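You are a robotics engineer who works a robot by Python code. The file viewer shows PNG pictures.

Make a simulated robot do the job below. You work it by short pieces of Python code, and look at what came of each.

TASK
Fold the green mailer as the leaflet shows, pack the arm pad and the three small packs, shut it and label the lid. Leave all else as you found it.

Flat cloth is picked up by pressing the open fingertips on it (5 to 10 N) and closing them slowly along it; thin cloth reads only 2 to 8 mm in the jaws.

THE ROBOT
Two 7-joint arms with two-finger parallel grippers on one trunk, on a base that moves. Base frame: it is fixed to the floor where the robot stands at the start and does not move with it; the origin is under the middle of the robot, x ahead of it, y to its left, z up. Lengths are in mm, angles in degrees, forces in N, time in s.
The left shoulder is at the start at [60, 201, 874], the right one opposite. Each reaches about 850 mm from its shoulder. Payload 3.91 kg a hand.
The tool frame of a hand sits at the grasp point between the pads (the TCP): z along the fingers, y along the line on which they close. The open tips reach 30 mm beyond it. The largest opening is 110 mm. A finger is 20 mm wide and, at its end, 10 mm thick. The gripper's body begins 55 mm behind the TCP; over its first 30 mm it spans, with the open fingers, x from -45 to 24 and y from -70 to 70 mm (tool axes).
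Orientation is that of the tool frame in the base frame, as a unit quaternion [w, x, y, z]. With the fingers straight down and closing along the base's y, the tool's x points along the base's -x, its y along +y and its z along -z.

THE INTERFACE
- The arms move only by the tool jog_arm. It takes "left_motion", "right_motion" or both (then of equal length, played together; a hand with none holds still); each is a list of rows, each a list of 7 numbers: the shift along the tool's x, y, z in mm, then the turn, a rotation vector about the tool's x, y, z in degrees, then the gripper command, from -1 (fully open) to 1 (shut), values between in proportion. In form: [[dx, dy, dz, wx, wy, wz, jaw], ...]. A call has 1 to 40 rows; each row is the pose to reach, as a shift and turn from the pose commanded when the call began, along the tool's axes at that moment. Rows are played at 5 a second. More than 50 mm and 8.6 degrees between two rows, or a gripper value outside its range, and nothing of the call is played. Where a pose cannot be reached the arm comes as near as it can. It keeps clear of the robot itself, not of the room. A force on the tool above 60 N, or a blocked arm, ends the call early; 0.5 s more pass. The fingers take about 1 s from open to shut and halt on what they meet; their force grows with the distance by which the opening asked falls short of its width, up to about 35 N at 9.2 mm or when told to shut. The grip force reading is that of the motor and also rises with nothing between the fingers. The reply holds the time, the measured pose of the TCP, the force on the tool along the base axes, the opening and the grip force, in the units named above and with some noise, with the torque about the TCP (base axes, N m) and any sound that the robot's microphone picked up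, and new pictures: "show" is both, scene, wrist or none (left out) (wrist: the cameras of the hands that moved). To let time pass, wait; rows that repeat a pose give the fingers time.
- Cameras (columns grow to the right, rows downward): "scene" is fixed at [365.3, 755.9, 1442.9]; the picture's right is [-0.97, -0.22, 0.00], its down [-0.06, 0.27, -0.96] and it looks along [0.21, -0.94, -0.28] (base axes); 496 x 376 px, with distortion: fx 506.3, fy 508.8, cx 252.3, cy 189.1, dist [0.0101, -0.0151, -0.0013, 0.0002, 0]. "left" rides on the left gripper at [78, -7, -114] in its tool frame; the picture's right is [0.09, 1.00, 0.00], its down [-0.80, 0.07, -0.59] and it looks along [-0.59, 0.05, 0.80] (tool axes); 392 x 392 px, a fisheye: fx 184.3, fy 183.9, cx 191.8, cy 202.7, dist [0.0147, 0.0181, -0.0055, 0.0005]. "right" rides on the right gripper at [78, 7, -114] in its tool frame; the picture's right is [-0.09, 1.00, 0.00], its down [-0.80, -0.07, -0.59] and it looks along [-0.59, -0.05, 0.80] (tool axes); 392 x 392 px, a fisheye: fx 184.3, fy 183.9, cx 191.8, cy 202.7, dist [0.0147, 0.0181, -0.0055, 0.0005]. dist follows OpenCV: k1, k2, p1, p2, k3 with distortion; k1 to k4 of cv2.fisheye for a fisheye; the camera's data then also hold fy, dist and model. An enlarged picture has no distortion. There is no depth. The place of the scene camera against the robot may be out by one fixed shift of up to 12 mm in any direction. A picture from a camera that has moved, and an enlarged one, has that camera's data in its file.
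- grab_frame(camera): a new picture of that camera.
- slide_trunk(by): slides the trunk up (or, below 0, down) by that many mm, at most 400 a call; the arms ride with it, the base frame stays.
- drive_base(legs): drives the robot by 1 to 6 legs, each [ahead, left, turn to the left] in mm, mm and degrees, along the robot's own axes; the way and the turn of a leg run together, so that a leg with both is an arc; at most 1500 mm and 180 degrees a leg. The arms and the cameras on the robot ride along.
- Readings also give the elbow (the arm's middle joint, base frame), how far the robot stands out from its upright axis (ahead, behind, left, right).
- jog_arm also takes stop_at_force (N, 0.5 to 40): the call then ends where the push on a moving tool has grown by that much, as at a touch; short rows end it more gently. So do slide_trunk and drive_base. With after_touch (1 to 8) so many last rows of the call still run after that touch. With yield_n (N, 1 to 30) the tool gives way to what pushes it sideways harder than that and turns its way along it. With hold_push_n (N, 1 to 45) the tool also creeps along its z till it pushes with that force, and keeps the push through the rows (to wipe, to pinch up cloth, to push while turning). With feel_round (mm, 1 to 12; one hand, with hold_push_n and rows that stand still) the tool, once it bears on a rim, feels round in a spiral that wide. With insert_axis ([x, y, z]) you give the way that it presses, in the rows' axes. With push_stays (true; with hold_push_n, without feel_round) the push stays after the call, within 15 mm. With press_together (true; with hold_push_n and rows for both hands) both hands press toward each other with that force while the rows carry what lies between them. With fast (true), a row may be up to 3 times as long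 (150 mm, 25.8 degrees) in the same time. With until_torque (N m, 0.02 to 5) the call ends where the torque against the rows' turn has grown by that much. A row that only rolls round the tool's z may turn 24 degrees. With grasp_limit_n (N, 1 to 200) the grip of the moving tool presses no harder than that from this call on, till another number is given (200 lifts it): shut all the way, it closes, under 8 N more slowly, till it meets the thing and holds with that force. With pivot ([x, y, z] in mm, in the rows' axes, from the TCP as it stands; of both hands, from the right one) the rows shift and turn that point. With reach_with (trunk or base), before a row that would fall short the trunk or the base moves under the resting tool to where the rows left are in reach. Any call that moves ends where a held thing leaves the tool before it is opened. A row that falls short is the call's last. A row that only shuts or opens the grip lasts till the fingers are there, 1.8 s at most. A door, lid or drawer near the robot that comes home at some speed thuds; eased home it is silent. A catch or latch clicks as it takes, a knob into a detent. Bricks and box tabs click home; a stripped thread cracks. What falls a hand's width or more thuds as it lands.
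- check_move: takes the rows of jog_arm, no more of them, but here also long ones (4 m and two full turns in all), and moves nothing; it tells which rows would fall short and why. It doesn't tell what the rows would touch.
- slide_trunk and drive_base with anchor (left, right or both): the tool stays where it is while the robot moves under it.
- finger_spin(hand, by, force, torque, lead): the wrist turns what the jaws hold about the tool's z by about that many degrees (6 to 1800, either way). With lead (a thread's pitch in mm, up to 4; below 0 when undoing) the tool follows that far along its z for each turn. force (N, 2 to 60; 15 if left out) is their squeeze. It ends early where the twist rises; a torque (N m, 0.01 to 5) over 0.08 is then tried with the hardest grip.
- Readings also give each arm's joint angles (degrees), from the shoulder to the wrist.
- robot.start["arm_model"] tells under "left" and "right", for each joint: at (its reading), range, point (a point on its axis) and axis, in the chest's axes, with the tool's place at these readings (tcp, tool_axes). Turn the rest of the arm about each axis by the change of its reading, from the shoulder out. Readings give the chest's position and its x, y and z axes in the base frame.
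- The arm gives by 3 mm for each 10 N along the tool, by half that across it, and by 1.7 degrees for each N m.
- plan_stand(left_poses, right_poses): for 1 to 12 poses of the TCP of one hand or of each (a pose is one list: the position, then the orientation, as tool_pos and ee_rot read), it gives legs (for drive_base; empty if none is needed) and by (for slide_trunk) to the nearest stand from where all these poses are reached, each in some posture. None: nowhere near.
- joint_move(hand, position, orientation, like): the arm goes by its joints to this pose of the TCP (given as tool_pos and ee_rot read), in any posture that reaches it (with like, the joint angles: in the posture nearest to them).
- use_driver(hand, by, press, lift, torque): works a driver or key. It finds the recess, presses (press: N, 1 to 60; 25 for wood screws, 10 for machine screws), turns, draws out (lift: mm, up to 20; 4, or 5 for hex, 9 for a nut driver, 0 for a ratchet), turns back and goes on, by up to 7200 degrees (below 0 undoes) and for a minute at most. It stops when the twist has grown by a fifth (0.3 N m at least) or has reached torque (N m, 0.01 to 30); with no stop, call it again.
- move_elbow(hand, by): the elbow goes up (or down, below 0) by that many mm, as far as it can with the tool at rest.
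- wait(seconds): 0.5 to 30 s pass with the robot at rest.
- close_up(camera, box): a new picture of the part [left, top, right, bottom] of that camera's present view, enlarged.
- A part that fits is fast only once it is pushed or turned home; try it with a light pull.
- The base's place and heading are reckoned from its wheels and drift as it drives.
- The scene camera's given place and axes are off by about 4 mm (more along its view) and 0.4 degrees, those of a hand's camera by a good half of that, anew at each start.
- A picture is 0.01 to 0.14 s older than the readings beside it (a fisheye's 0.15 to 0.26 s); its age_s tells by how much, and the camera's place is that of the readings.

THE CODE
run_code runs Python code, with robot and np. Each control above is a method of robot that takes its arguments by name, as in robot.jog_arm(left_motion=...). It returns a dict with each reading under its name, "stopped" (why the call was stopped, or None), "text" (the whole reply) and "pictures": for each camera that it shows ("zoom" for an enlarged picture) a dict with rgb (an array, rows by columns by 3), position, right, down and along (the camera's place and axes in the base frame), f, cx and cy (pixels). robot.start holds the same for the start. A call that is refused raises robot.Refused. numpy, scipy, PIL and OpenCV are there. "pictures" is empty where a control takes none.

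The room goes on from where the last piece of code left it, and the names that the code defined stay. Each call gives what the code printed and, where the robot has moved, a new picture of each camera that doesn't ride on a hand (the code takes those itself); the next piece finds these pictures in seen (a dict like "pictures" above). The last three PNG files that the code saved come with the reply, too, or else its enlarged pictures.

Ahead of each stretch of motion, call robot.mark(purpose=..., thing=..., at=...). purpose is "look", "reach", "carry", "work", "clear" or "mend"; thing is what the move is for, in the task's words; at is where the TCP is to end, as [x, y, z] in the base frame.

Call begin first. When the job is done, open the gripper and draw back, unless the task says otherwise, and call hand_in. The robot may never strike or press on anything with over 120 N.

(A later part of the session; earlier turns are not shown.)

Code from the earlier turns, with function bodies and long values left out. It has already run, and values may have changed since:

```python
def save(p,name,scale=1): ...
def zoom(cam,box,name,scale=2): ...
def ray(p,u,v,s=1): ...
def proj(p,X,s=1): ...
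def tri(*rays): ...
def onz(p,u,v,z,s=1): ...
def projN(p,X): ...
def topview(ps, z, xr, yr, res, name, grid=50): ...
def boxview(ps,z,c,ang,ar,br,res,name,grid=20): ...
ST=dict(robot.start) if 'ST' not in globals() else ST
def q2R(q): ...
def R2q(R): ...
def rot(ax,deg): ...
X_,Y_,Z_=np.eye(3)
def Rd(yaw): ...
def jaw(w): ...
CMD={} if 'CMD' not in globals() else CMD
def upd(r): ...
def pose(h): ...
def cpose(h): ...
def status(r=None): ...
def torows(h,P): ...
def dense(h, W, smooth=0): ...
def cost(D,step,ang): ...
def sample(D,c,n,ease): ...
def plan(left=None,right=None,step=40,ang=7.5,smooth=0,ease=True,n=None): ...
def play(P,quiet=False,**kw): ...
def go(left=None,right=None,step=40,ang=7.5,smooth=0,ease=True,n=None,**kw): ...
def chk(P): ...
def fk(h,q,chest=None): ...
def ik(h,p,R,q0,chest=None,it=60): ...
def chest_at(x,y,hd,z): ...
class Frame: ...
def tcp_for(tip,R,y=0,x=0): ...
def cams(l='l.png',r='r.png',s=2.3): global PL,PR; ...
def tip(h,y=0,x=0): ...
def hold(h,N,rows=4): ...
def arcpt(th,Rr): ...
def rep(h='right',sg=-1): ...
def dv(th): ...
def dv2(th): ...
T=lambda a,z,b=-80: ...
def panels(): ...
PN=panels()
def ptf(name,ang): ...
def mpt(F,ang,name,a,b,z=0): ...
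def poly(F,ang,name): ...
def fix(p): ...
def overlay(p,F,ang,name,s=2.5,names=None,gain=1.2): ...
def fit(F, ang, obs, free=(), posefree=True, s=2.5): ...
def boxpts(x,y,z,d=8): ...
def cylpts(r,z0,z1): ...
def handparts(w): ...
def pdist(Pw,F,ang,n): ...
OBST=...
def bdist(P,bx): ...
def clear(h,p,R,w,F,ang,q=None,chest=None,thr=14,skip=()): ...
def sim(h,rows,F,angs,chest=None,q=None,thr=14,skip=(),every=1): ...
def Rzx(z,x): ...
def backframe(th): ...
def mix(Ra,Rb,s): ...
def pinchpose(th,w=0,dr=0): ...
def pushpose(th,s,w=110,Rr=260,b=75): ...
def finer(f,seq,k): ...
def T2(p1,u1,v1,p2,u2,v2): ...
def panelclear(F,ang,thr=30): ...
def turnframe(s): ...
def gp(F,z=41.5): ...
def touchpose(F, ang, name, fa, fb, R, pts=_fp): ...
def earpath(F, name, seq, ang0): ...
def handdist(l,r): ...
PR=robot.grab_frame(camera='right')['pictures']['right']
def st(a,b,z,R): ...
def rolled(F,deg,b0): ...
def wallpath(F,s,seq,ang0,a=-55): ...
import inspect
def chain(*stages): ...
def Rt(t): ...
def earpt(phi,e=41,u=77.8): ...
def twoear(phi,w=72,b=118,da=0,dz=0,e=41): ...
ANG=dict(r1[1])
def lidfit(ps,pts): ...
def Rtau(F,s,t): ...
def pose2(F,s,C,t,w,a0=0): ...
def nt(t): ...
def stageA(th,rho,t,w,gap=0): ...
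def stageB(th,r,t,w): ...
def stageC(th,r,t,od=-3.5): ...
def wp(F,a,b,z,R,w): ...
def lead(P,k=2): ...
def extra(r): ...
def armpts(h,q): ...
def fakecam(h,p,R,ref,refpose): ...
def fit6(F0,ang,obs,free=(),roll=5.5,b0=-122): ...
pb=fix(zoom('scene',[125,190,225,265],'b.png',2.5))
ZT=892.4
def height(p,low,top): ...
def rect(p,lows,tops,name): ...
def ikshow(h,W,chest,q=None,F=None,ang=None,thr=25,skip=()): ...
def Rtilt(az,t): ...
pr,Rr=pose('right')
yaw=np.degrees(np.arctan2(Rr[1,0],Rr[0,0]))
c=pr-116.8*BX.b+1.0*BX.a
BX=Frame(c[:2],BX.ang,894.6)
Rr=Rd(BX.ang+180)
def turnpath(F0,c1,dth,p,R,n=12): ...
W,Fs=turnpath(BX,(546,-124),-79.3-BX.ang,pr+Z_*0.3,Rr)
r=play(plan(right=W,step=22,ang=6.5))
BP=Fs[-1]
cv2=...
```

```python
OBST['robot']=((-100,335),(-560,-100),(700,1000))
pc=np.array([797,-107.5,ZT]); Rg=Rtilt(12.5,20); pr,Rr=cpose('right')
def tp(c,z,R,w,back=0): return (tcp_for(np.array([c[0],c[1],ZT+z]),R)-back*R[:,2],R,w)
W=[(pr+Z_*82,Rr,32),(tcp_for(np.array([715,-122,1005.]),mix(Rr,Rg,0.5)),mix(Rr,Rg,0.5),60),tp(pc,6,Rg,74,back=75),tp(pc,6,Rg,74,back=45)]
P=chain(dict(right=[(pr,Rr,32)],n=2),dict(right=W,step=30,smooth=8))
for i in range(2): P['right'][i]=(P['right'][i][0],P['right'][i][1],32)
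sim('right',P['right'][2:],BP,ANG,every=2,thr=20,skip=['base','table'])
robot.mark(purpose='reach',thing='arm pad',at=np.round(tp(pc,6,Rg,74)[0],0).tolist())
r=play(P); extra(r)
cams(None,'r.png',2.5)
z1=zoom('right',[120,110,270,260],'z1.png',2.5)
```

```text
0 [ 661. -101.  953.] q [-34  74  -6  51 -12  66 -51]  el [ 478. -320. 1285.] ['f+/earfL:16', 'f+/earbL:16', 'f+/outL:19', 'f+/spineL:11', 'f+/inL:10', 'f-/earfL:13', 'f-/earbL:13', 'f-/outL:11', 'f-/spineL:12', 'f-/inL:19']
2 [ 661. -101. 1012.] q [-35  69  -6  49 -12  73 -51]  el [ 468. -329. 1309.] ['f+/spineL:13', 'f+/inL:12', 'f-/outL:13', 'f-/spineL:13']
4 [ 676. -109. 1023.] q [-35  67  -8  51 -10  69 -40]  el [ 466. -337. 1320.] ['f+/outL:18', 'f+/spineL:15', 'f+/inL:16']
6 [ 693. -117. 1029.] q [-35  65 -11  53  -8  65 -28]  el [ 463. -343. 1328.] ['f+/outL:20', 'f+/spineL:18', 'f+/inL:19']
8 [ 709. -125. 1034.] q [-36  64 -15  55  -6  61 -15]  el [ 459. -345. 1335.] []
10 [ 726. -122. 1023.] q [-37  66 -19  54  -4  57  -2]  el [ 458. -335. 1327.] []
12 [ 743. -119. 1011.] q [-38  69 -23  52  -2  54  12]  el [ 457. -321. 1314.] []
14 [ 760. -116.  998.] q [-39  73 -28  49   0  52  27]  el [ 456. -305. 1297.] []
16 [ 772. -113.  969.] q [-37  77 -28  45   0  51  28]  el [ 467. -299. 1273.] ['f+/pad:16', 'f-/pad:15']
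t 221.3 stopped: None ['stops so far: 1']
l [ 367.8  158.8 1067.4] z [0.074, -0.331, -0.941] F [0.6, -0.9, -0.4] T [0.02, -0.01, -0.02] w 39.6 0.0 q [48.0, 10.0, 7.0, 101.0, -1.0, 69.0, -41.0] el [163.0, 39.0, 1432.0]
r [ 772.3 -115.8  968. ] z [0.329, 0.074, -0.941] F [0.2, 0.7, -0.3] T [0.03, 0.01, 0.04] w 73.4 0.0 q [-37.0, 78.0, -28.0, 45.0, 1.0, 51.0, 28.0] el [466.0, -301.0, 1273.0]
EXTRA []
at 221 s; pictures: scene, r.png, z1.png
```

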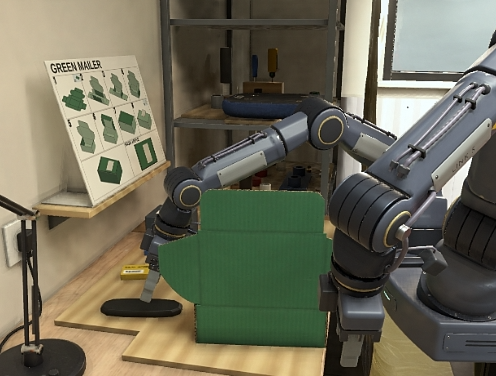

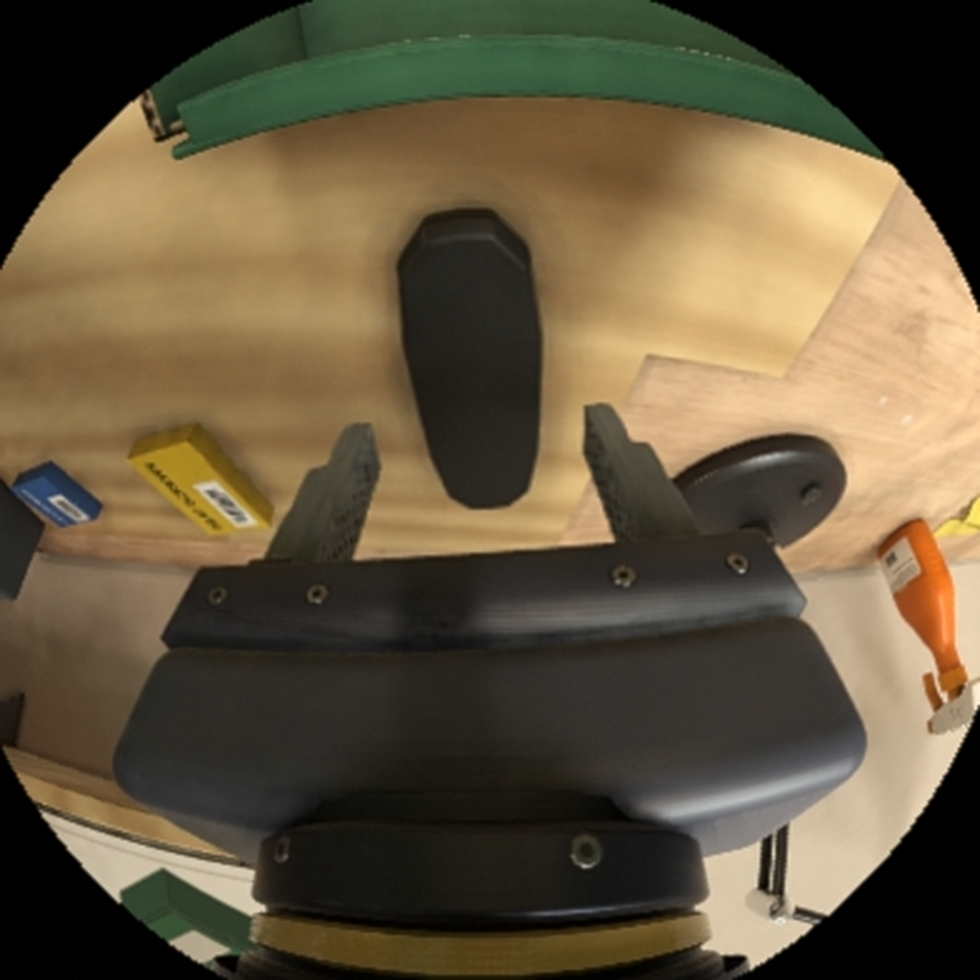

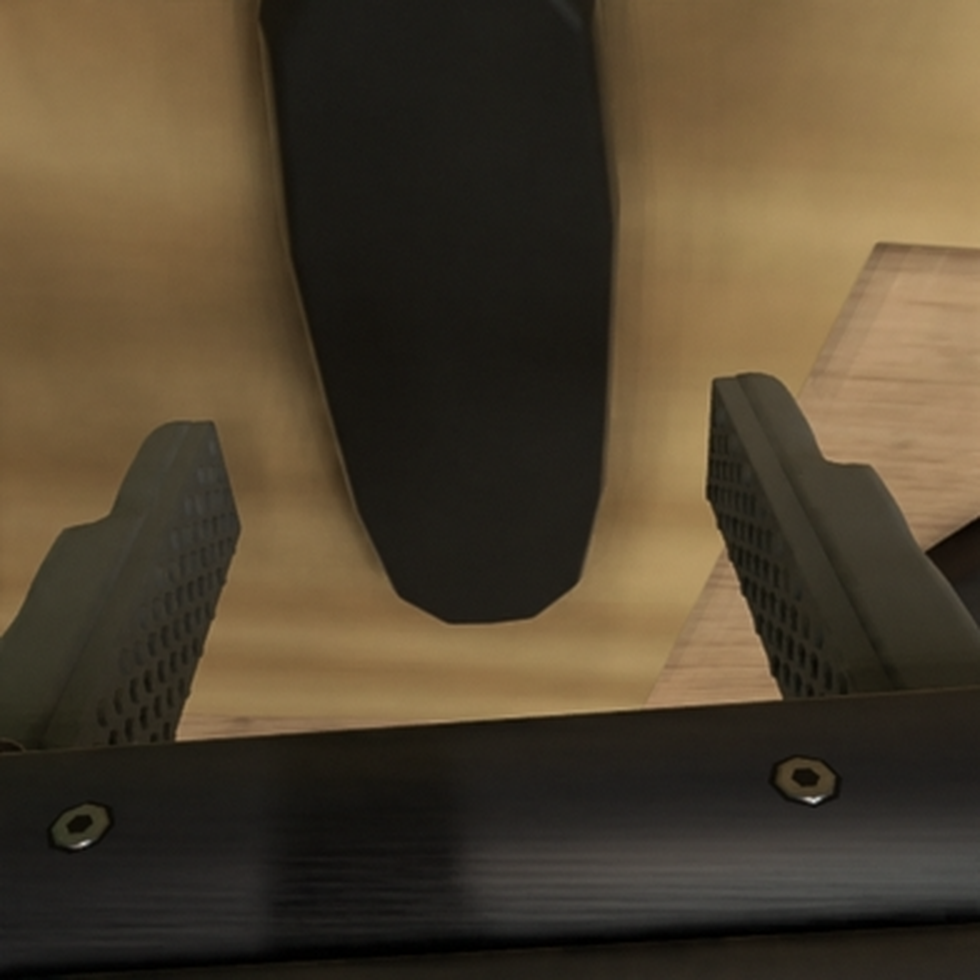

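```python
def mrect(p,pts,z):
    V=np.array([onz(p,*t,ZT+z,2.5) for t in pts]); rc=cv2.minAreaRect(V[:,:2].astype(np.float32)); print(np.round(rc[0],1),np.round(rc[1],1),round(rc[2],1)); return V
mrect(PR,[(398,268),(403,340),(420,415),(447,495),(468,508),(500,507),(527,492),(538,455),(542,345),(530,250),(492,218),(432,222)],14)
zy=zoom('right',[0,150,120,230],'z1.png',2.5)
```

```text
[ 795.6 -108.2] [162.   52.3] 11.7
at 221 s; pictures: z1.png
```

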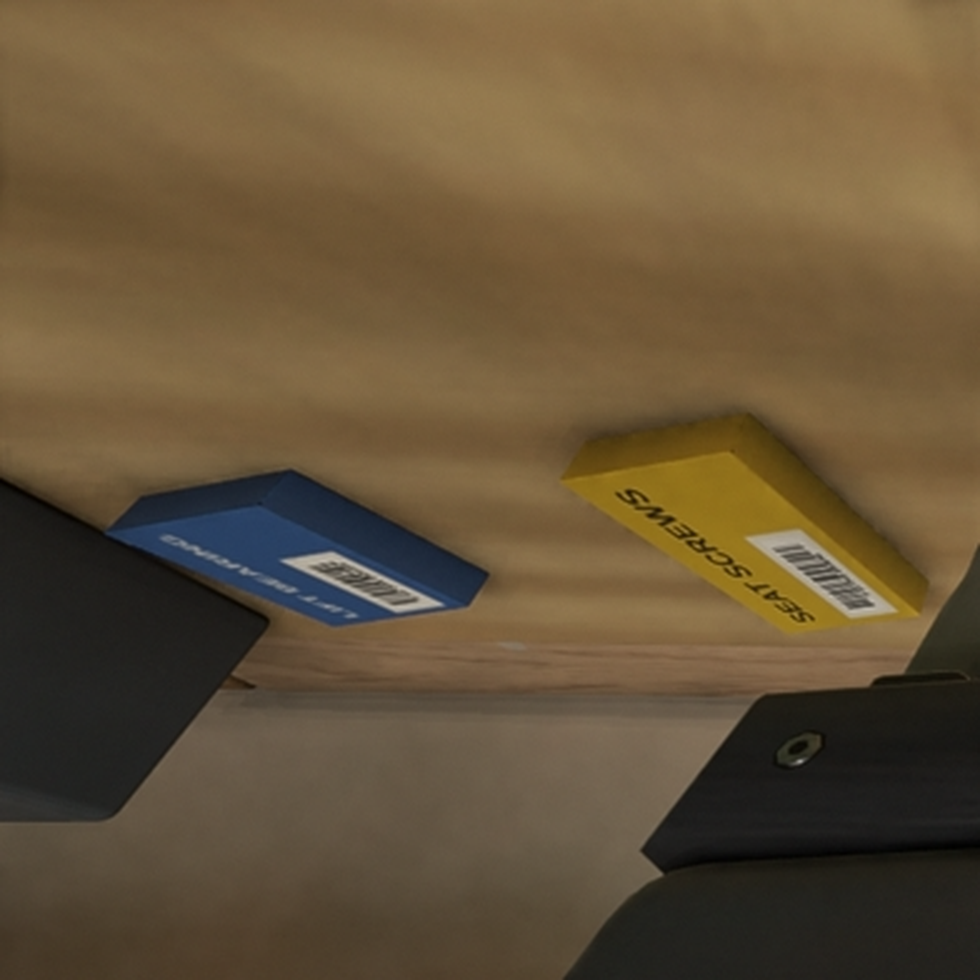

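```python
Vy=rect(zy,[(586,441),(746,413),(929,584)],[(561,479),(731,450),(921,615),(787,635)],'yellow')
Vb=rect(zy,[(142,497),(292,469),(489,575)],[(104,533),(260,505),(469,607),(332,629)],'blue')
pc=np.array([796,-107.3]); Rg=Rtilt(12,20)
g=tp(pc,6,Rg,70)
P=chain(dict(right=[g],step=12),dict(right=[(g[0],Rg,0)],n=2))
for i in (-1,-2): P['right'][i]=(g[0],Rg,0)
r=play(P); extra(r); print(np.round(tip('right')-[0,0,ZT],1))
```

```text
yellow h [13.9 13.  12.9] c [ 878.5 -263.5  905.7] len [51.7 84.5 53.4 85.9] ang [ 108.4   18.5  -70.2 -162.6]
[[ 846. -301.]
 [ 830. -252.]
 [ 910. -225.]
 [ 928. -276.]]
blue h [13.4 13.1 12.8] c [ 900.8 -405.2  905.5] len [55.8 54.5 57.4 55.2] ang [ 108.6   18.3  -70.7 -163.3]
[[ 884. -440.]
 [ 866. -387.]
 [ 918. -370.]
 [ 936. -424.]]
t 224.1 stopped: None ['left_mean force: [0.02, 0.18, -0.41]', 'right_mean force: [-0.36, 0.01, 0.35]', 'stops so far: 1']
l [ 367.8  158.8 1067.4] z [0.074, -0.331, -0.941] F [0.2, 0.1, -0.4] T [0.03, 0.02, -0.01] w 39.6 0.1 q [48.0, 10.0, 7.0, 101.0, -1.0, 69.0, -41.0] el [163.0, 39.0, 1432.0]
r [ 788.2 -111.4  926. ] z [0.333, 0.073, -0.94] F [-1.2, 1.3, -0.1] T [0.0, 0.02, 0.0] w 55.5 13.1 q [-34.0, 84.0, -28.0, 39.0, 1.0, 50.0, 29.0] el [482.0, -295.0, 1234.0]
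EXTRA []
[ 798.2 -109.2    5.4]
at 224 s; pictures: scene
```

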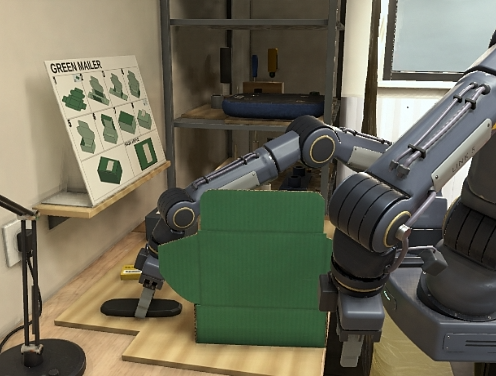

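```python
Rb=Rtilt(10.7,20)
def bp(a,b,z,R,w): return (tcp_for(BP(a,b,z),R),R,w)
t0=tip('right')
W=[tp((t0[0]-2,t0[1]),70,Rg,0),tp((t0[0]-25,t0[1]-4),112,Rg,0),bp(3,40,114,Rb,0),bp(1,2,92,Rb,0),bp(1,2,40,Rb,0)]
P=plan(right=W,step=32,smooth=10)
def itemclear(rows,half,zb,F,ang,off=0):
    out=[]
    for p_,R_,w_ in rows:
        t=p_+30*R_[:,2]; ax=np.cross(R_[:,1],Z_); ax/=np.linalg.norm(ax); ay=R_[:,1]
        pts=np.array([t+ax*u+ay*v-Z_*zb for u in np.linspace(-half[0],half[0],12) for v in(-half[1],half[1])])
        out.append(round(min(pdist(pts,F,ang,n).min() for n in PN if n!='base')))
    return out
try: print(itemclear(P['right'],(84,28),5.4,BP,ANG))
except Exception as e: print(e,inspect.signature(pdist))
sim('right',[(a,b,55) for a,b,_ in P['right']],BP,ANG,every=2,thr=20,skip=['base','table','pad'])
```

```text
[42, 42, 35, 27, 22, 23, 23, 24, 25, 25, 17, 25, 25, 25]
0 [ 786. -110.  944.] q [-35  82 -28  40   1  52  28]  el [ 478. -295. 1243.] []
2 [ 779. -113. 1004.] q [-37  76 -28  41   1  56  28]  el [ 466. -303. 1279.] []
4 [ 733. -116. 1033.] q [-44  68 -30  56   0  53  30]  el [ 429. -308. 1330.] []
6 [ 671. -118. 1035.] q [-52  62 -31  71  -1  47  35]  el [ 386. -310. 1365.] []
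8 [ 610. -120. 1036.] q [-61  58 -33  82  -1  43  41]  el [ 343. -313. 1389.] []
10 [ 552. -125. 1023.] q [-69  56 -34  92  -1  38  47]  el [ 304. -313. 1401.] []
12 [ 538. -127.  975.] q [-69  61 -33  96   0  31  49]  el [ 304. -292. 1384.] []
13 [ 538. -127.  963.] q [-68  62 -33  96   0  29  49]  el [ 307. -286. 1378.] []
at 224 s; pictures: none, as the robot has not moved
```

```python
robot.mark(purpose='carry',thing='arm pad',at=np.round(bp(1,2,5.8,Rb,0)[0],0).tolist())
r=play(P); extra(r)
cams(None,None); overlay(PR,BP,ANG,'or.png')
```

```text
t 227.3 stopped: None ['stops so far: 1']
l [ 367.7  158.7 1067.5] z [0.074, -0.331, -0.941] F [0.7, -0.2, -0.4] T [0.01, 0.03, 0.02] w 39.6 0.0 q [47.0, 10.0, 7.0, 100.0, -2.0, 69.0, -40.0] el [167.0, 39.0, 1429.0]
r [ 540.6 -126.7  961.9] z [0.331, 0.064, -0.942] F [0.0, 1.0, -1.4] T [0.0, -0.01, -0.01] w 55.5 13.2 q [-68.0, 62.0, -33.0, 96.0, 1.0, 29.0, 48.0] el [306.0, -291.0, 1378.0]
EXTRA []
at 227 s; pictures: scene, or.png
```

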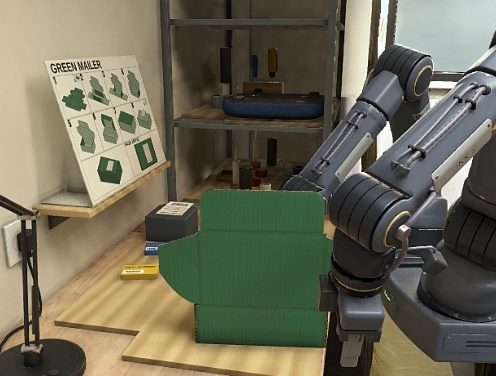

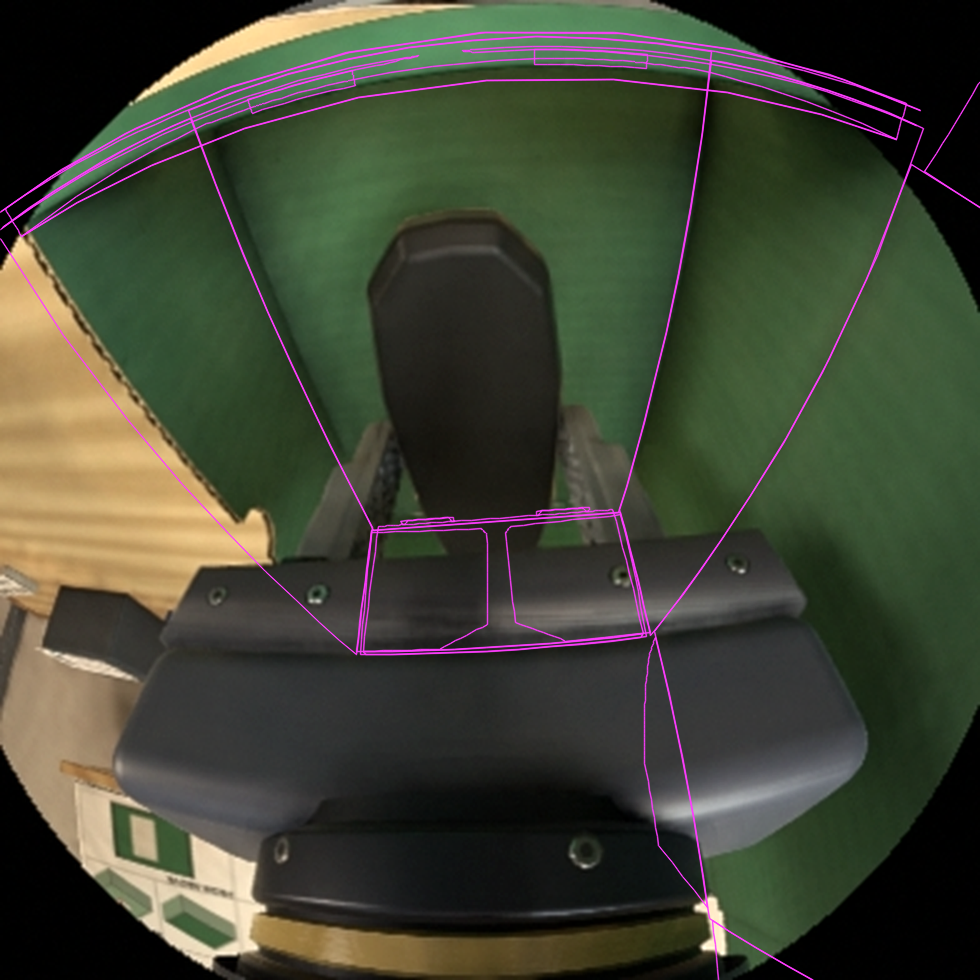

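```python
g=bp(-2,0,5.6,Rb,0)
P=chain(dict(right=[g],step=10),dict(right=[(g[0],Rb,72)],n=2))
for i in (-1,-2): P['right'][i]=(g[0],Rb,72)
r=play(P); extra(r); print(np.round(BP.inv(tip('right')),1))
yc=np.array([877.5,-262.3]); Ry=Rtilt(18,22)
OBST['stand']=((835,958),(-578,-468),(890,967)); OBST['yellow']=((828,930),(-302,-224),(892,907)); OBST['blue']=((865,937),(-441,-369),(892,906)); OBST.pop('pad',None)
W=[bp(-1,0,60,Rb,72),bp(8,18,108,Rb,72),(tcp_for(np.array([740,-200,1004.]),mix(Rb,Ry,0.6)),mix(Rb,Ry,0.6),72),tp(yc,6,Ry,72,back=80),tp(yc,6,Ry,72,back=42)]
P=plan(right=W,step=36,smooth=10)
sim('right',P['right'],BP,ANG,every=2,thr=20,skip=['base','table'])
robot.mark(purpose='reach',thing='yellow pack (seat screws)',at=np.round(tp(yc,6,Ry,72)[0],0).tolist())
r=play(P); extra(r)
cams(None,'r.png',2.5)
```

```text
t 229.2 stopped: None ['left_mean force: [-0.22, 0.12, -0.36]', 'right_mean force: [0.62, -0.23, 0.53]', 'stops so far: 1']
l [ 367.7  158.8 1067.4] z [0.074, -0.331, -0.941] F [0.4, 0.0, -0.4] T [0.01, 0.02, 0.0] w 39.6 0.0 q [47.0, 10.0, 7.0, 100.0, -2.0, 69.0, -40.0] el [167.0, 39.0, 1429.0]
r [ 537.  -124.4  926.8] z [0.336, 0.063, -0.94] F [0.1, 0.9, -0.4] T [0.0, 0.0, 0.01] w 72.5 0.1 q [-68.0, 67.0, -32.0, 96.0, 2.0, 25.0, 49.0] el [313.0, -270.0, 1359.0]
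EXTRA []
[-1.3  1.4  4. ]
0 [ 536. -124.  947.] q [-68  64 -32  96   1  27  49]  el [ 307. -277. 1368.] []
2 [ 548. -128. 1012.] q [-69  57 -34  94   0  36  47]  el [ 302. -310. 1399.] []
4 [ 601. -150. 1031.] q [-62  54 -34  90  -2  38  39]  el [ 336. -329. 1403.] []
6 [ 664. -175. 1032.] q [-52  54 -32  84  -2  38  31]  el [ 380. -344. 1394.] []
8 [ 726. -202. 1032.] q [-42  56 -29  76  -3  40  22]  el [ 423. -361. 1378.] []
10 [ 781. -237. 1017.] q [-32  58 -26  69  -2  41  14]  el [ 463. -381. 1355.] []
12 [ 836. -273. 1000.] q [-22  62 -23  59  -1  43   6]  el [ 501. -403. 1323.] []
14 [ 852. -271.  965.] q [-20  67 -22  54  -1  42   5]  el [ 518. -397. 1293.] []
t 232.7 stopped: None ['stops so far: 1']
l [ 367.7  158.7 1067.5] z [0.074, -0.331, -0.941] F [0.2, 0.3, 0.3] T [-0.04, 0.0, -0.01] w 39.6 0.1 q [48.0, 10.0, 7.0, 100.0, -1.0, 69.0, -41.0] el [165.0, 39.0, 1429.0]
r [ 852.6 -272.   964.5] z [0.352, 0.114, -0.929] F [0.6, 0.8, 0.3] T [0.03, -0.01, 0.03] w 72.5 0.0 q [-20.0, 67.0, -22.0, 54.0, -2.0, 42.0, 5.0] el [520.0, -405.0, 1294.0]
EXTRA []
at 233 s; pictures: scene, r.png
```

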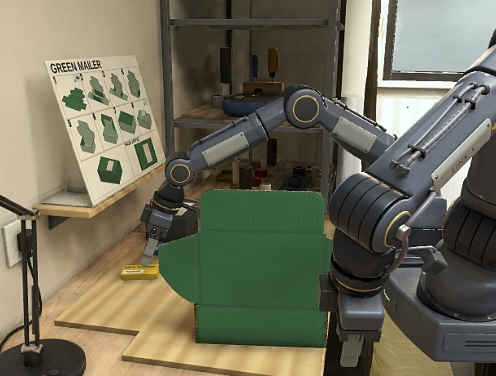

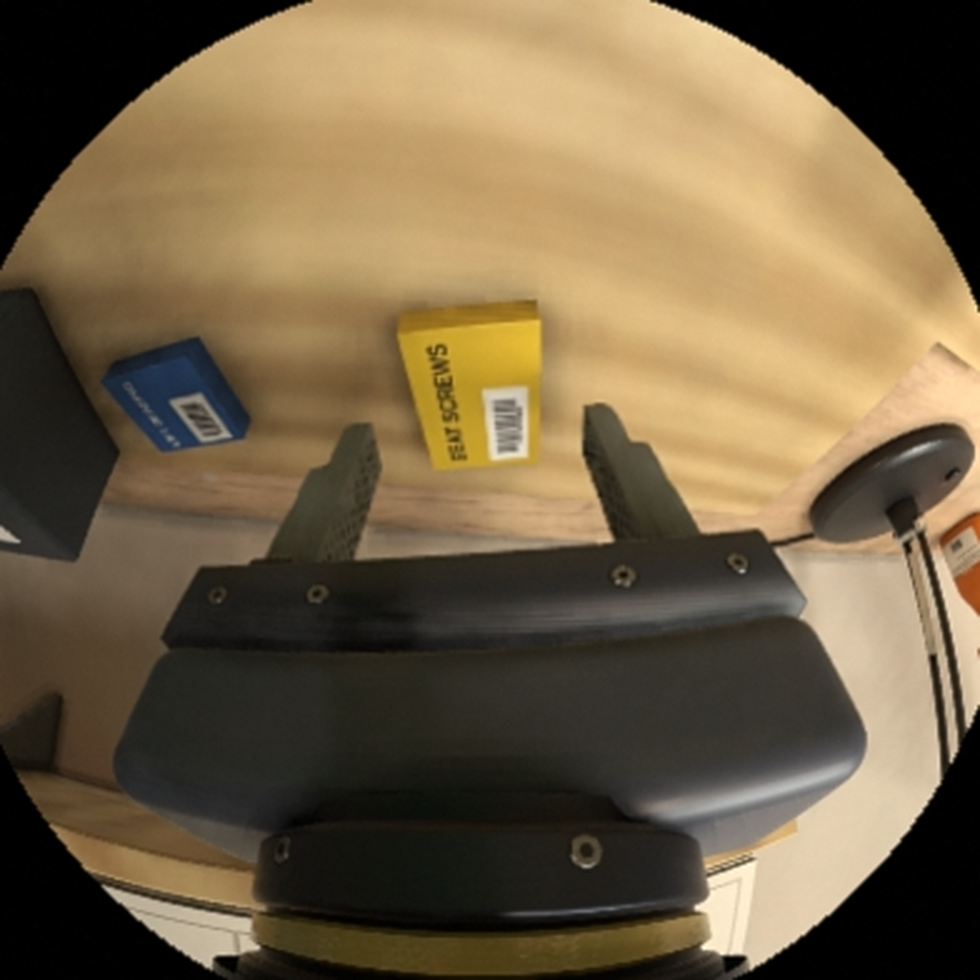

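```python
Vy=rect(PR,[(401,313),(536,300)],[(398,334),(540,320),(537,462),(434,470)],'yellow')
Vb=rect(PR,[(119,362),(199,337),(250,418)],[(102,380),(184,353),(243,438),(162,452)],'blue')
print('stand',[np.round(onz(PR,*t,ZT,2.5)).tolist() for t in[(30,289),(119,452)]],height(PR,(119,452),(76,560)))
```

```text
yellow h [13.6 13.3] c [ 875.8 -263.3  905.8] len [50.8 84.1 51.  83.9] ang [ 108.8   18.   -71.5 -162.1]
[[ 844. -300.]
 [ 828. -252.]
 [ 908. -226.]
 [ 924. -275.]]
blue h [13.9 12.1 12.9] c [ 896.9 -403.2  905.4] len [51.9 54.9 53.5 54.1] ang [ 109.8   18.7  -71.1 -163. ]
[[ 880. -436.]
 [ 862. -387.]
 [ 914. -370.]
 [ 932. -420.]]
stand [[837.0, -469.0, 892.0], [953.0, -464.0, 892.0]] (array([ 953.3, -464. ,  892.4]), np.float64(71.2186632571727))
at 233 s; pictures: none, as the robot has not moved
```

```python
def grip(g,w,step=12):
    P=chain(dict(right=[g],step=step),dict(right=[(g[0],g[1],w)],n=2))
    for i in (-1,-2): P['right'][i]=(g[0],g[1],w)
    r=play(P); extra(r); return r
yc=np.array([876,-262.5]); g=tp(yc,6.3,Ry,70); r=grip(g,0); t0=tip('right'); print(np.round(t0-[0,0,ZT],1))
assert 45<ST['right_width']<56
Rb=Rtilt(10.7,22)
W=[tp(yc,6,Ry,0,back=50),(tcp_for(np.array([800,-240,1000.]),Ry),Ry,0),bp(14,110,118,mix(Ry,Rb,0.7),0),bp(0,-10,108,Rb,0),bp(-2,-28,70,Rb,0),bp(-2,-28,40,Rb,0)]
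P=plan(right=W,step=36,smooth=10)
print(itemclear(P['right'],(43,26),5.5,BP,ANG))
sim('right',[(a,b,52) for a,b,_ in P['right']]+[bp(-2,-28,22,Rb,72)],BP,ANG,every=3,thr=20,skip=['base','table','yellow'])
robot.mark(purpose='carry',thing='yellow pack (seat screws)',at=np.round(bp(-2,-28,22,Rb,0)[0],0).tolist())
r=play(P); extra(r)
cams(None,None); overlay(PR,BP,ANG,'or.png')
```

```text
t 235.6 stopped: None ['left_mean force: [0.11, -0.17, -0.42]', 'right_mean force: [-0.29, 0.51, 0.39]', 'stops so far: 1']
l [ 367.8  158.7 1067.4] z [0.074, -0.331, -0.941] F [0.3, 0.9, 0.3] T [0.01, -0.03, -0.02] w 39.6 0.1 q [48.0, 10.0, 7.0, 100.0, -1.0, 69.0, -41.0] el [165.0, 39.0, 1429.0]
r [ 868.8 -267.2  926.1] z [0.352, 0.114, -0.929] F [-0.1, -0.1, 0.1] T [0.04, -0.01, -0.01] w 51.6 12.8 q [-17.0, 73.0, -21.0, 48.0, -2.0, 42.0, 5.0] el [535.0, -392.0, 1261.0]
EXTRA []
[ 879.4 -263.8    5.8]
[158, 146, 120, 95, 64, 35, 23, 25, 28, 28, 26, 45, 55, 44, 40, 40]
0 [ 858. -268.  944.] q [-18  70 -21  52  -2  41   5]  el [ 528. -396. 1277.] []
3 [ 796. -247. 1021.] q [-29  57 -24  67  -3  41  11]  el [ 473. -393. 1352.] []
6 [ 717. -181. 1034.] q [-44  56 -29  76  -4  40  25]  el [ 417. -353. 1377.] []
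9 [ 634. -121. 1039.] q [-58  58 -32  80  -3  42  39]  el [ 357. -316. 1385.] []
12 [ 530. -128. 1030.] q [-74  54 -35  96  -3  36  51]  el [ 283. -320. 1410.] []
15 [ 507. -129.  962.] q [-74  62 -34 101  -1  26  55]  el [ 277. -286. 1383.] []
16 [ 507. -129.  944.] q [-74  64 -33 101  -1  24  55]  el [ 280. -276. 1373.] []
t 239.2 stopped: None ['stops so far: 1']
l [ 367.9  158.7 1067.4] z [0.074, -0.331, -0.941] F [0.5, -0.6, 0.0] T [-0.03, -0.01, 0.0] w 39.6 0.0 q [47.0, 11.0, 7.0, 101.0, -2.0, 69.0, -40.0] el [164.0, 41.0, 1433.0]
r [ 508.5 -130.3  962.3] z [0.366, 0.072, -0.928] F [-0.5, -0.3, -0.3] T [-0.02, -0.02, -0.01] w 51.6 12.6 q [-74.0, 62.0, -34.0, 101.0, -0.0, 26.0, 53.0] el [275.0, -288.0, 1383.0]
EXTRA []
at 239 s; pictures: scene, or.png
```

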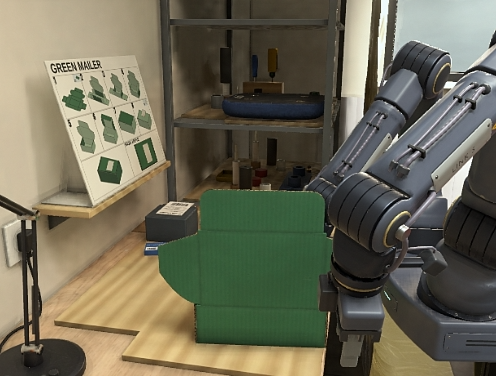

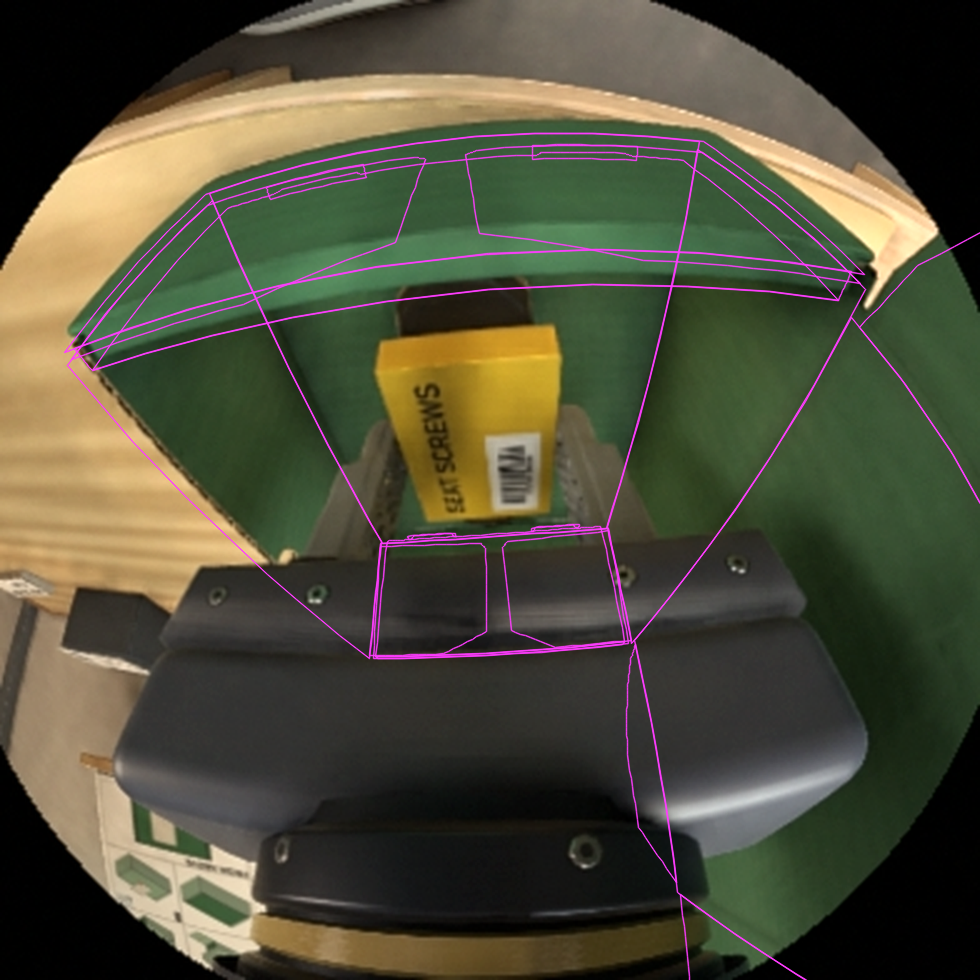

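```python
r=grip(bp(-2,-28,21.5,Rb,0),72,step=7); print(np.round(BP.inv(tip('right')),1))
bc=np.array([896,-402.5]); Rbl=rot(np.array([np.cos(np.radians(10)),np.sin(np.radians(10)),0]),-4)@Rtilt(10,23); print(Rbl[:,2])
OBST.pop('yellow',None); OBST['stand']=((835,956),(-578,-465),(890,966))
W=[bp(-1,-26,70,Rb,72),bp(12,0,110,Rb,72),(tcp_for(np.array([700,-250,1004.]),mix(Rb,Rbl,0.6)),mix(Rb,Rbl,0.6),72),tp(bc+[-12,8],7,Rbl,72,back=85),tp(bc,7,Rbl,72,back=42)]
P=plan(right=W,step=38,smooth=10)
sim('right',P['right']+[tp(bc,7,Rbl,72)],BP,ANG,every=1,thr=20,skip=['base','table'])
```

```text
t 240.9 stopped: None ['left_mean force: [-0.04, -0.11, 0.11]', 'right_mean force: [0.28, 0.37, 0.08]', 'stops so far: 1']
l [ 367.7  158.8 1067.4] z [0.074, -0.331, -0.941] F [0.7, -0.6, 0.3] T [0.05, 0.01, 0.0] w 39.6 0.1 q [47.0, 11.0, 7.0, 100.0, -2.0, 69.0, -40.0] el [164.0, 41.0, 1433.0]
r [ 508.6 -129.2  944.8] z [0.364, 0.07, -0.929] F [-0.2, 0.5, 0.0] T [0.03, -0.01, 0.02] w 72.4 0.0 q [-74.0, 64.0, -33.0, 101.0, 0.0, 23.0, 54.0] el [279.0, -279.0, 1373.0]
EXTRA []
[ -1.9 -26.6  22.3]
[ 0.4  0.  -0.9]
0 [ 508. -130.  964.] q [-74  62 -34 101   0  26  54]  el [ 276. -285. 1384.] []
1 [ 514. -131. 1000.] q [-75  57 -35 100  -1  31  52]  el [ 274. -305. 1402.] []
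2 [ 536. -138. 1029.] q [-73  54 -36  98  -2  35  49]  el [ 285. -322. 1413.] []
3 [ 565. -159. 1032.] q [-69  52 -36  97  -4  34  45]  el [ 304. -332. 1416.] []
4 [ 595. -181. 1032.] q [-64  51 -37  97  -5  33  41]  el [ 324. -341. 1416.] []
5 [ 625. -203. 1032.] q [-59  50 -36  96  -5  33  38]  el [ 345. -350. 1415.] []
6 [ 654. -225. 1032.] q [-54  50 -36  94  -6  33  34]  el [ 365. -361. 1413.] []
7 [ 684. -247. 1032.] q [-49  50 -35  92  -7  33  30]  el [ 385. -371. 1409.] []
8 [ 711. -272. 1028.] q [-44  49 -34  90  -7  33  25]  el [ 405. -383. 1404.] []
9 [ 737. -298. 1023.] q [-38  50 -33  87  -7  33  21]  el [ 425. -397. 1397.] []
10 [ 763. -323. 1018.] q [-33  50 -32  84  -7  33  17]  el [ 444. -410. 1389.] []
11 [ 790. -348. 1014.] q [-27  51 -30  80  -6  34  13]  el [ 462. -424. 1378.] []
12 [ 816. -374. 1009.] q [-22  52 -29  75  -6  35   9]  el [ 480. -438. 1366.] []
13 [ 843. -396.  999.] q [-17  54 -27  70  -5  36   6]  el [ 499. -450. 1348.] []
14 [ 859. -401.  977.] q [-14  58 -26  66  -5  36   4]  el [ 515. -451. 1327.] ['f-/stand:14']
15 [ 867. -403.  966.] q [-12  60 -25  63  -4  36   4]  el [ 524. -451. 1315.] ['f-/stand:10']
16 [ 884. -403.  927.] q [ -9  66 -24  57  -4  35   3]  el [ 542. -449. 1281.] ['f+/blue:-0', 'f-/stand:10', 'f-/blue:-3', 'body/stand:6']
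at 241 s; pictures: scene
```

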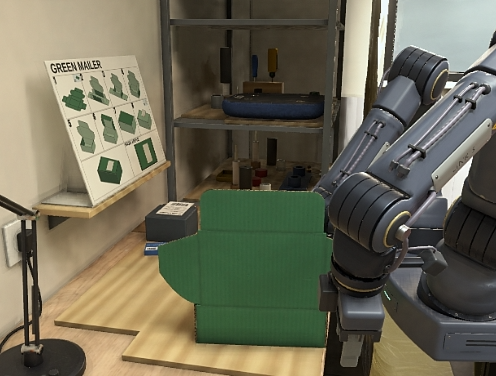

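```python
robot.mark(purpose='reach',thing='blue pack (lift bearing)',at=np.round(tp(bc,7,Rbl,72)[0],0).tolist())
r=play(P); extra(r)
cams(None,'r.png',2.5)
zs_=zoom('right',[0,110,150,290],'z1.png',2.5)
```

```text
t 244.8 stopped: None ['stops so far: 1']
l [ 369.   157.2 1068.3] z [0.074, -0.331, -0.941] F [0.4, -0.1, 0.0] T [0.0, 0.03, -0.01] w 39.6 0.0 q [48.0, 10.0, 7.0, 101.0, -1.0, 69.0, -41.0] el [164.0, 41.0, 1433.0]
r [ 869.8 -405.   964.8] z [0.395, 0.002, -0.919] F [-0.3, -0.5, 0.0] T [0.0, 0.0, -0.02] w 72.4 0.0 q [-12.0, 60.0, -25.0, 63.0, -5.0, 36.0, 4.0] el [524.0, -456.0, 1318.0]
EXTRA []
at 245 s; pictures: scene, r.png, z1.png
```

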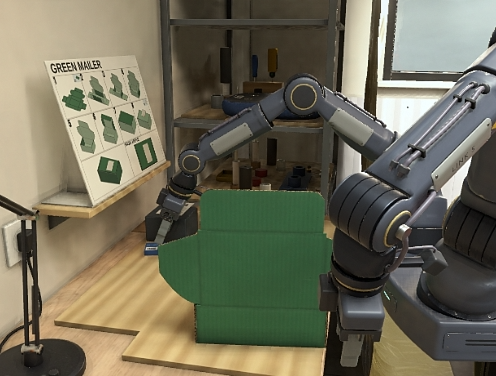

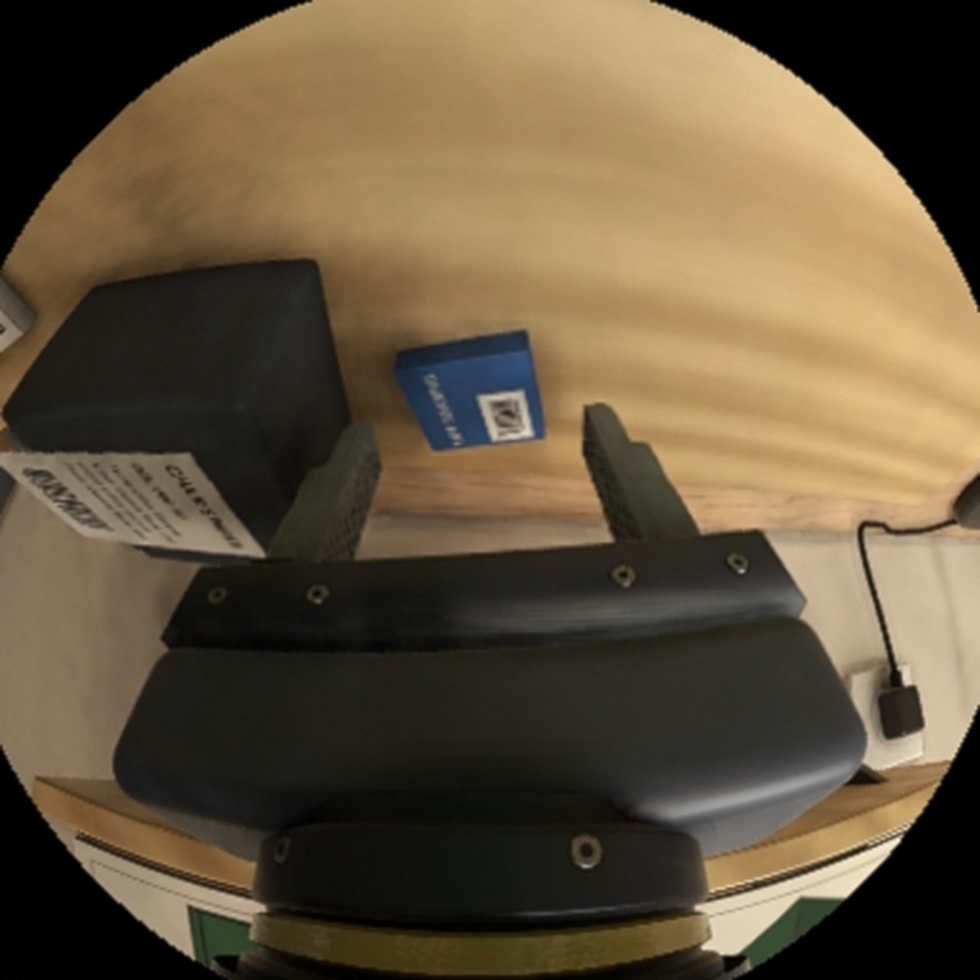

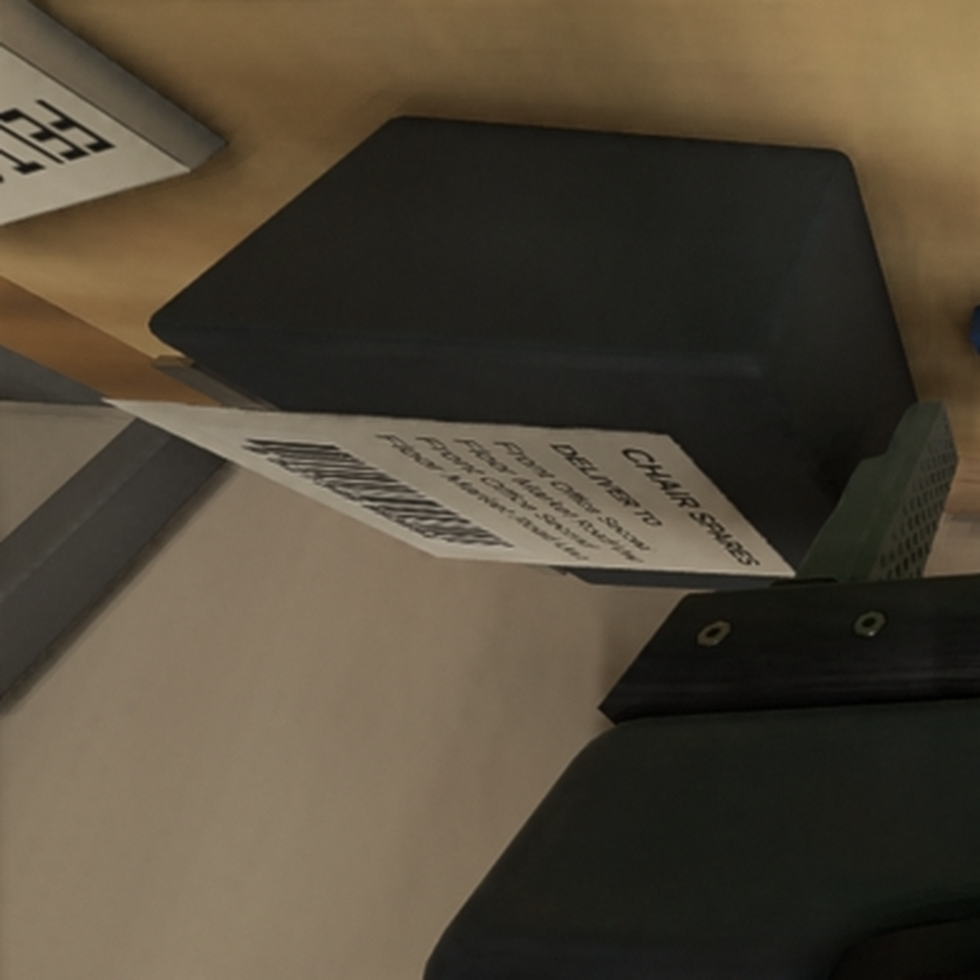

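```python
LAB1=zs_
Vb=rect(PR,[(398,353),(527,330)],[(394,372),(528,349),(542,438),(434,450)],'blue')
print('stand',[np.round(onz(PR,*t,ZT,2.5)).tolist() for t in[(318,259),(97,285)]],height(zs_,(848,152),(760,372)),height(zs_,(398,117),(150,325)))
for a,b in zip([(669,435),(795,575),(435,556),(103,400)],[(701,318),(381,293),(558,147),(858,169)]):
    print(np.round(tri(ray(zs_,*a,2.5),ray(pb,*b,2.5))[0],1),np.round(onz(zs_,*a,966,2.5),1))
print('white corner',np.round(onz(zs_,228,143,ZT,2.5),1))
```

```text
blue h [11.9 11.9] c [ 899.4 -406.   904.3] len [54.5 54.4 52.8 53.3] ang [ 109.4   16.8  -71.7 -161.4]
[[ 883. -440.]
 [ 865. -389.]
 [ 917. -373.]
 [ 933. -423.]]
stand [[838.0, -468.0, 892.0], [841.0, -577.0, 892.0]] (array([ 837.7, -468.8,  892.4]), np.float64(73.93656952664526)) (array([ 841.9, -578.7,  892.4]), np.float64(72.55386770504686))
[ 856.  -491.3  970.7] [ 862.5 -496.3  966. ]
[ 932.9 -491.7  969.7] [ 939.3 -494.5  966. ]
[ 934.8 -602.6  970.4] [ 945.1 -613.3  966. ]
[ 854.9 -594.2  973.9] [ 867.3 -616.4  966. ]
white corner [ 853.8 -630.5  892.4]
at 245 s; pictures: none, as the robot has not moved
```

```python
g=tp(bc,7.5,Rbl,70); r=grip(g,0); t0=tip('right'); print(np.round(t0-[0,0,ZT],1))
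assert 48<ST['right_width']<62
Rb=Rtilt(10.7,22)
W=[tp(bc,7,Rbl,0,back=45),(tcp_for(np.array([815,-365,990.]),Rbl),Rbl,0),(tcp_for(np.array([690,-225,1010.]),mix(Rbl,Rb,0.7)),mix(Rbl,Rb,0.7),0),bp(10,52,112,Rb,0),bp(-2,46,75,Rb,0),bp(-2,46,42,Rb,0)]
P=plan(right=W,step=38,smooth=10)
print(itemclear(P['right'],(28,28),7,BP,ANG))
sim('right',[(a,b,55) for a,b,_ in P['right']]+[bp(-2,46,23,Rb,72)],BP,ANG,every=2,thr=20,skip=['base','table','blue'])
robot.mark(purpose='carry',thing='blue pack (lift bearing)',at=np.round(bp(-2,46,23,Rb,0)[0],0).tolist())
r=play(P); extra(r)
cams(None,None); overlay(PR,BP,ANG,'or.png')
```

```text
t 247.6 stopped: None ['left_mean force: [0.14, -0.07, 0.03]', 'right_mean force: [0.02, 0.7, 0.6]', 'stops so far: 1']
l [ 369.1  157.2 1068.2] z [0.072, -0.331, -0.941] F [0.0, 0.3, -0.9] T [0.0, 0.0, 0.03] w 39.6 0.1 q [48.0, 10.0, 7.0, 101.0, -1.0, 69.0, -41.0] el [164.0, 41.0, 1433.0]
r [ 885.3 -403.1  926.5] z [0.395, 0.006, -0.919] F [0.4, 0.6, 0.1] T [0.0, 0.01, 0.01] w 57.0 12.8 q [-9.0, 66.0, -24.0, 57.0, -5.0, 35.0, 4.0] el [542.0, -451.0, 1280.0]
EXTRA []
[ 897.1 -402.9    6.5]
[267, 251, 224, 196, 162, 127, 94, 62, 37, 25, 24, 25, 36, 36, 37, 37]
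0 [ 876. -403.  945.] q [-10  63 -24  60  -5  36   4]  el [ 534. -452. 1297.] ['f-/stand:19']
2 [ 833. -383.  994.] q [-19  55 -27  72  -6  35   8]  el [ 495. -443. 1350.] []
4 [ 783. -343. 1021.] q [-29  50 -30  81  -8  34  15]  el [ 456. -424. 1384.] []
6 [ 736. -290. 1029.] q [-39  49 -32  86  -8  34  23]  el [ 424. -398. 1398.] []
8 [ 688. -237. 1036.] q [-48  50 -33  89  -7  35  30]  el [ 391. -374. 1407.] []
10 [ 640. -184. 1036.] q [-56  52 -34  90  -6  36  38]  el [ 359. -347. 1407.] []
12 [ 593. -131. 1034.] q [-64  56 -33  88  -4  38  45]  el [ 328. -320. 1400.] []
14 [ 580. -116.  979.] q [-64  63 -32  89  -3  32  48]  el [ 329. -288. 1373.] []
16 [ 580. -116.  945.] q [-63  67 -32  89  -2  28  49]  el [ 336. -274. 1355.] []
t 251.2 stopped: None ['stops so far: 1']
l [ 369.   157.5 1068.1] z [0.074, -0.331, -0.941] F [0.3, -0.1, 0.4] T [0.02, 0.0, 0.03] w 39.6 0.1 q [47.0, 10.0, 7.0, 100.0, -2.0, 69.0, -40.0] el [165.0, 42.0, 1432.0]
r [ 581.4 -116.2  963. ] z [0.367, 0.066, -0.928] F [0.0, 0.4, -0.5] T [0.02, -0.01, -0.01] w 57.0 12.9 q [-64.0, 65.0, -33.0, 89.0, -2.0, 30.0, 48.0] el [328.0, -281.0, 1362.0]
EXTRA []
at 251 s; pictures: scene, or.png
```

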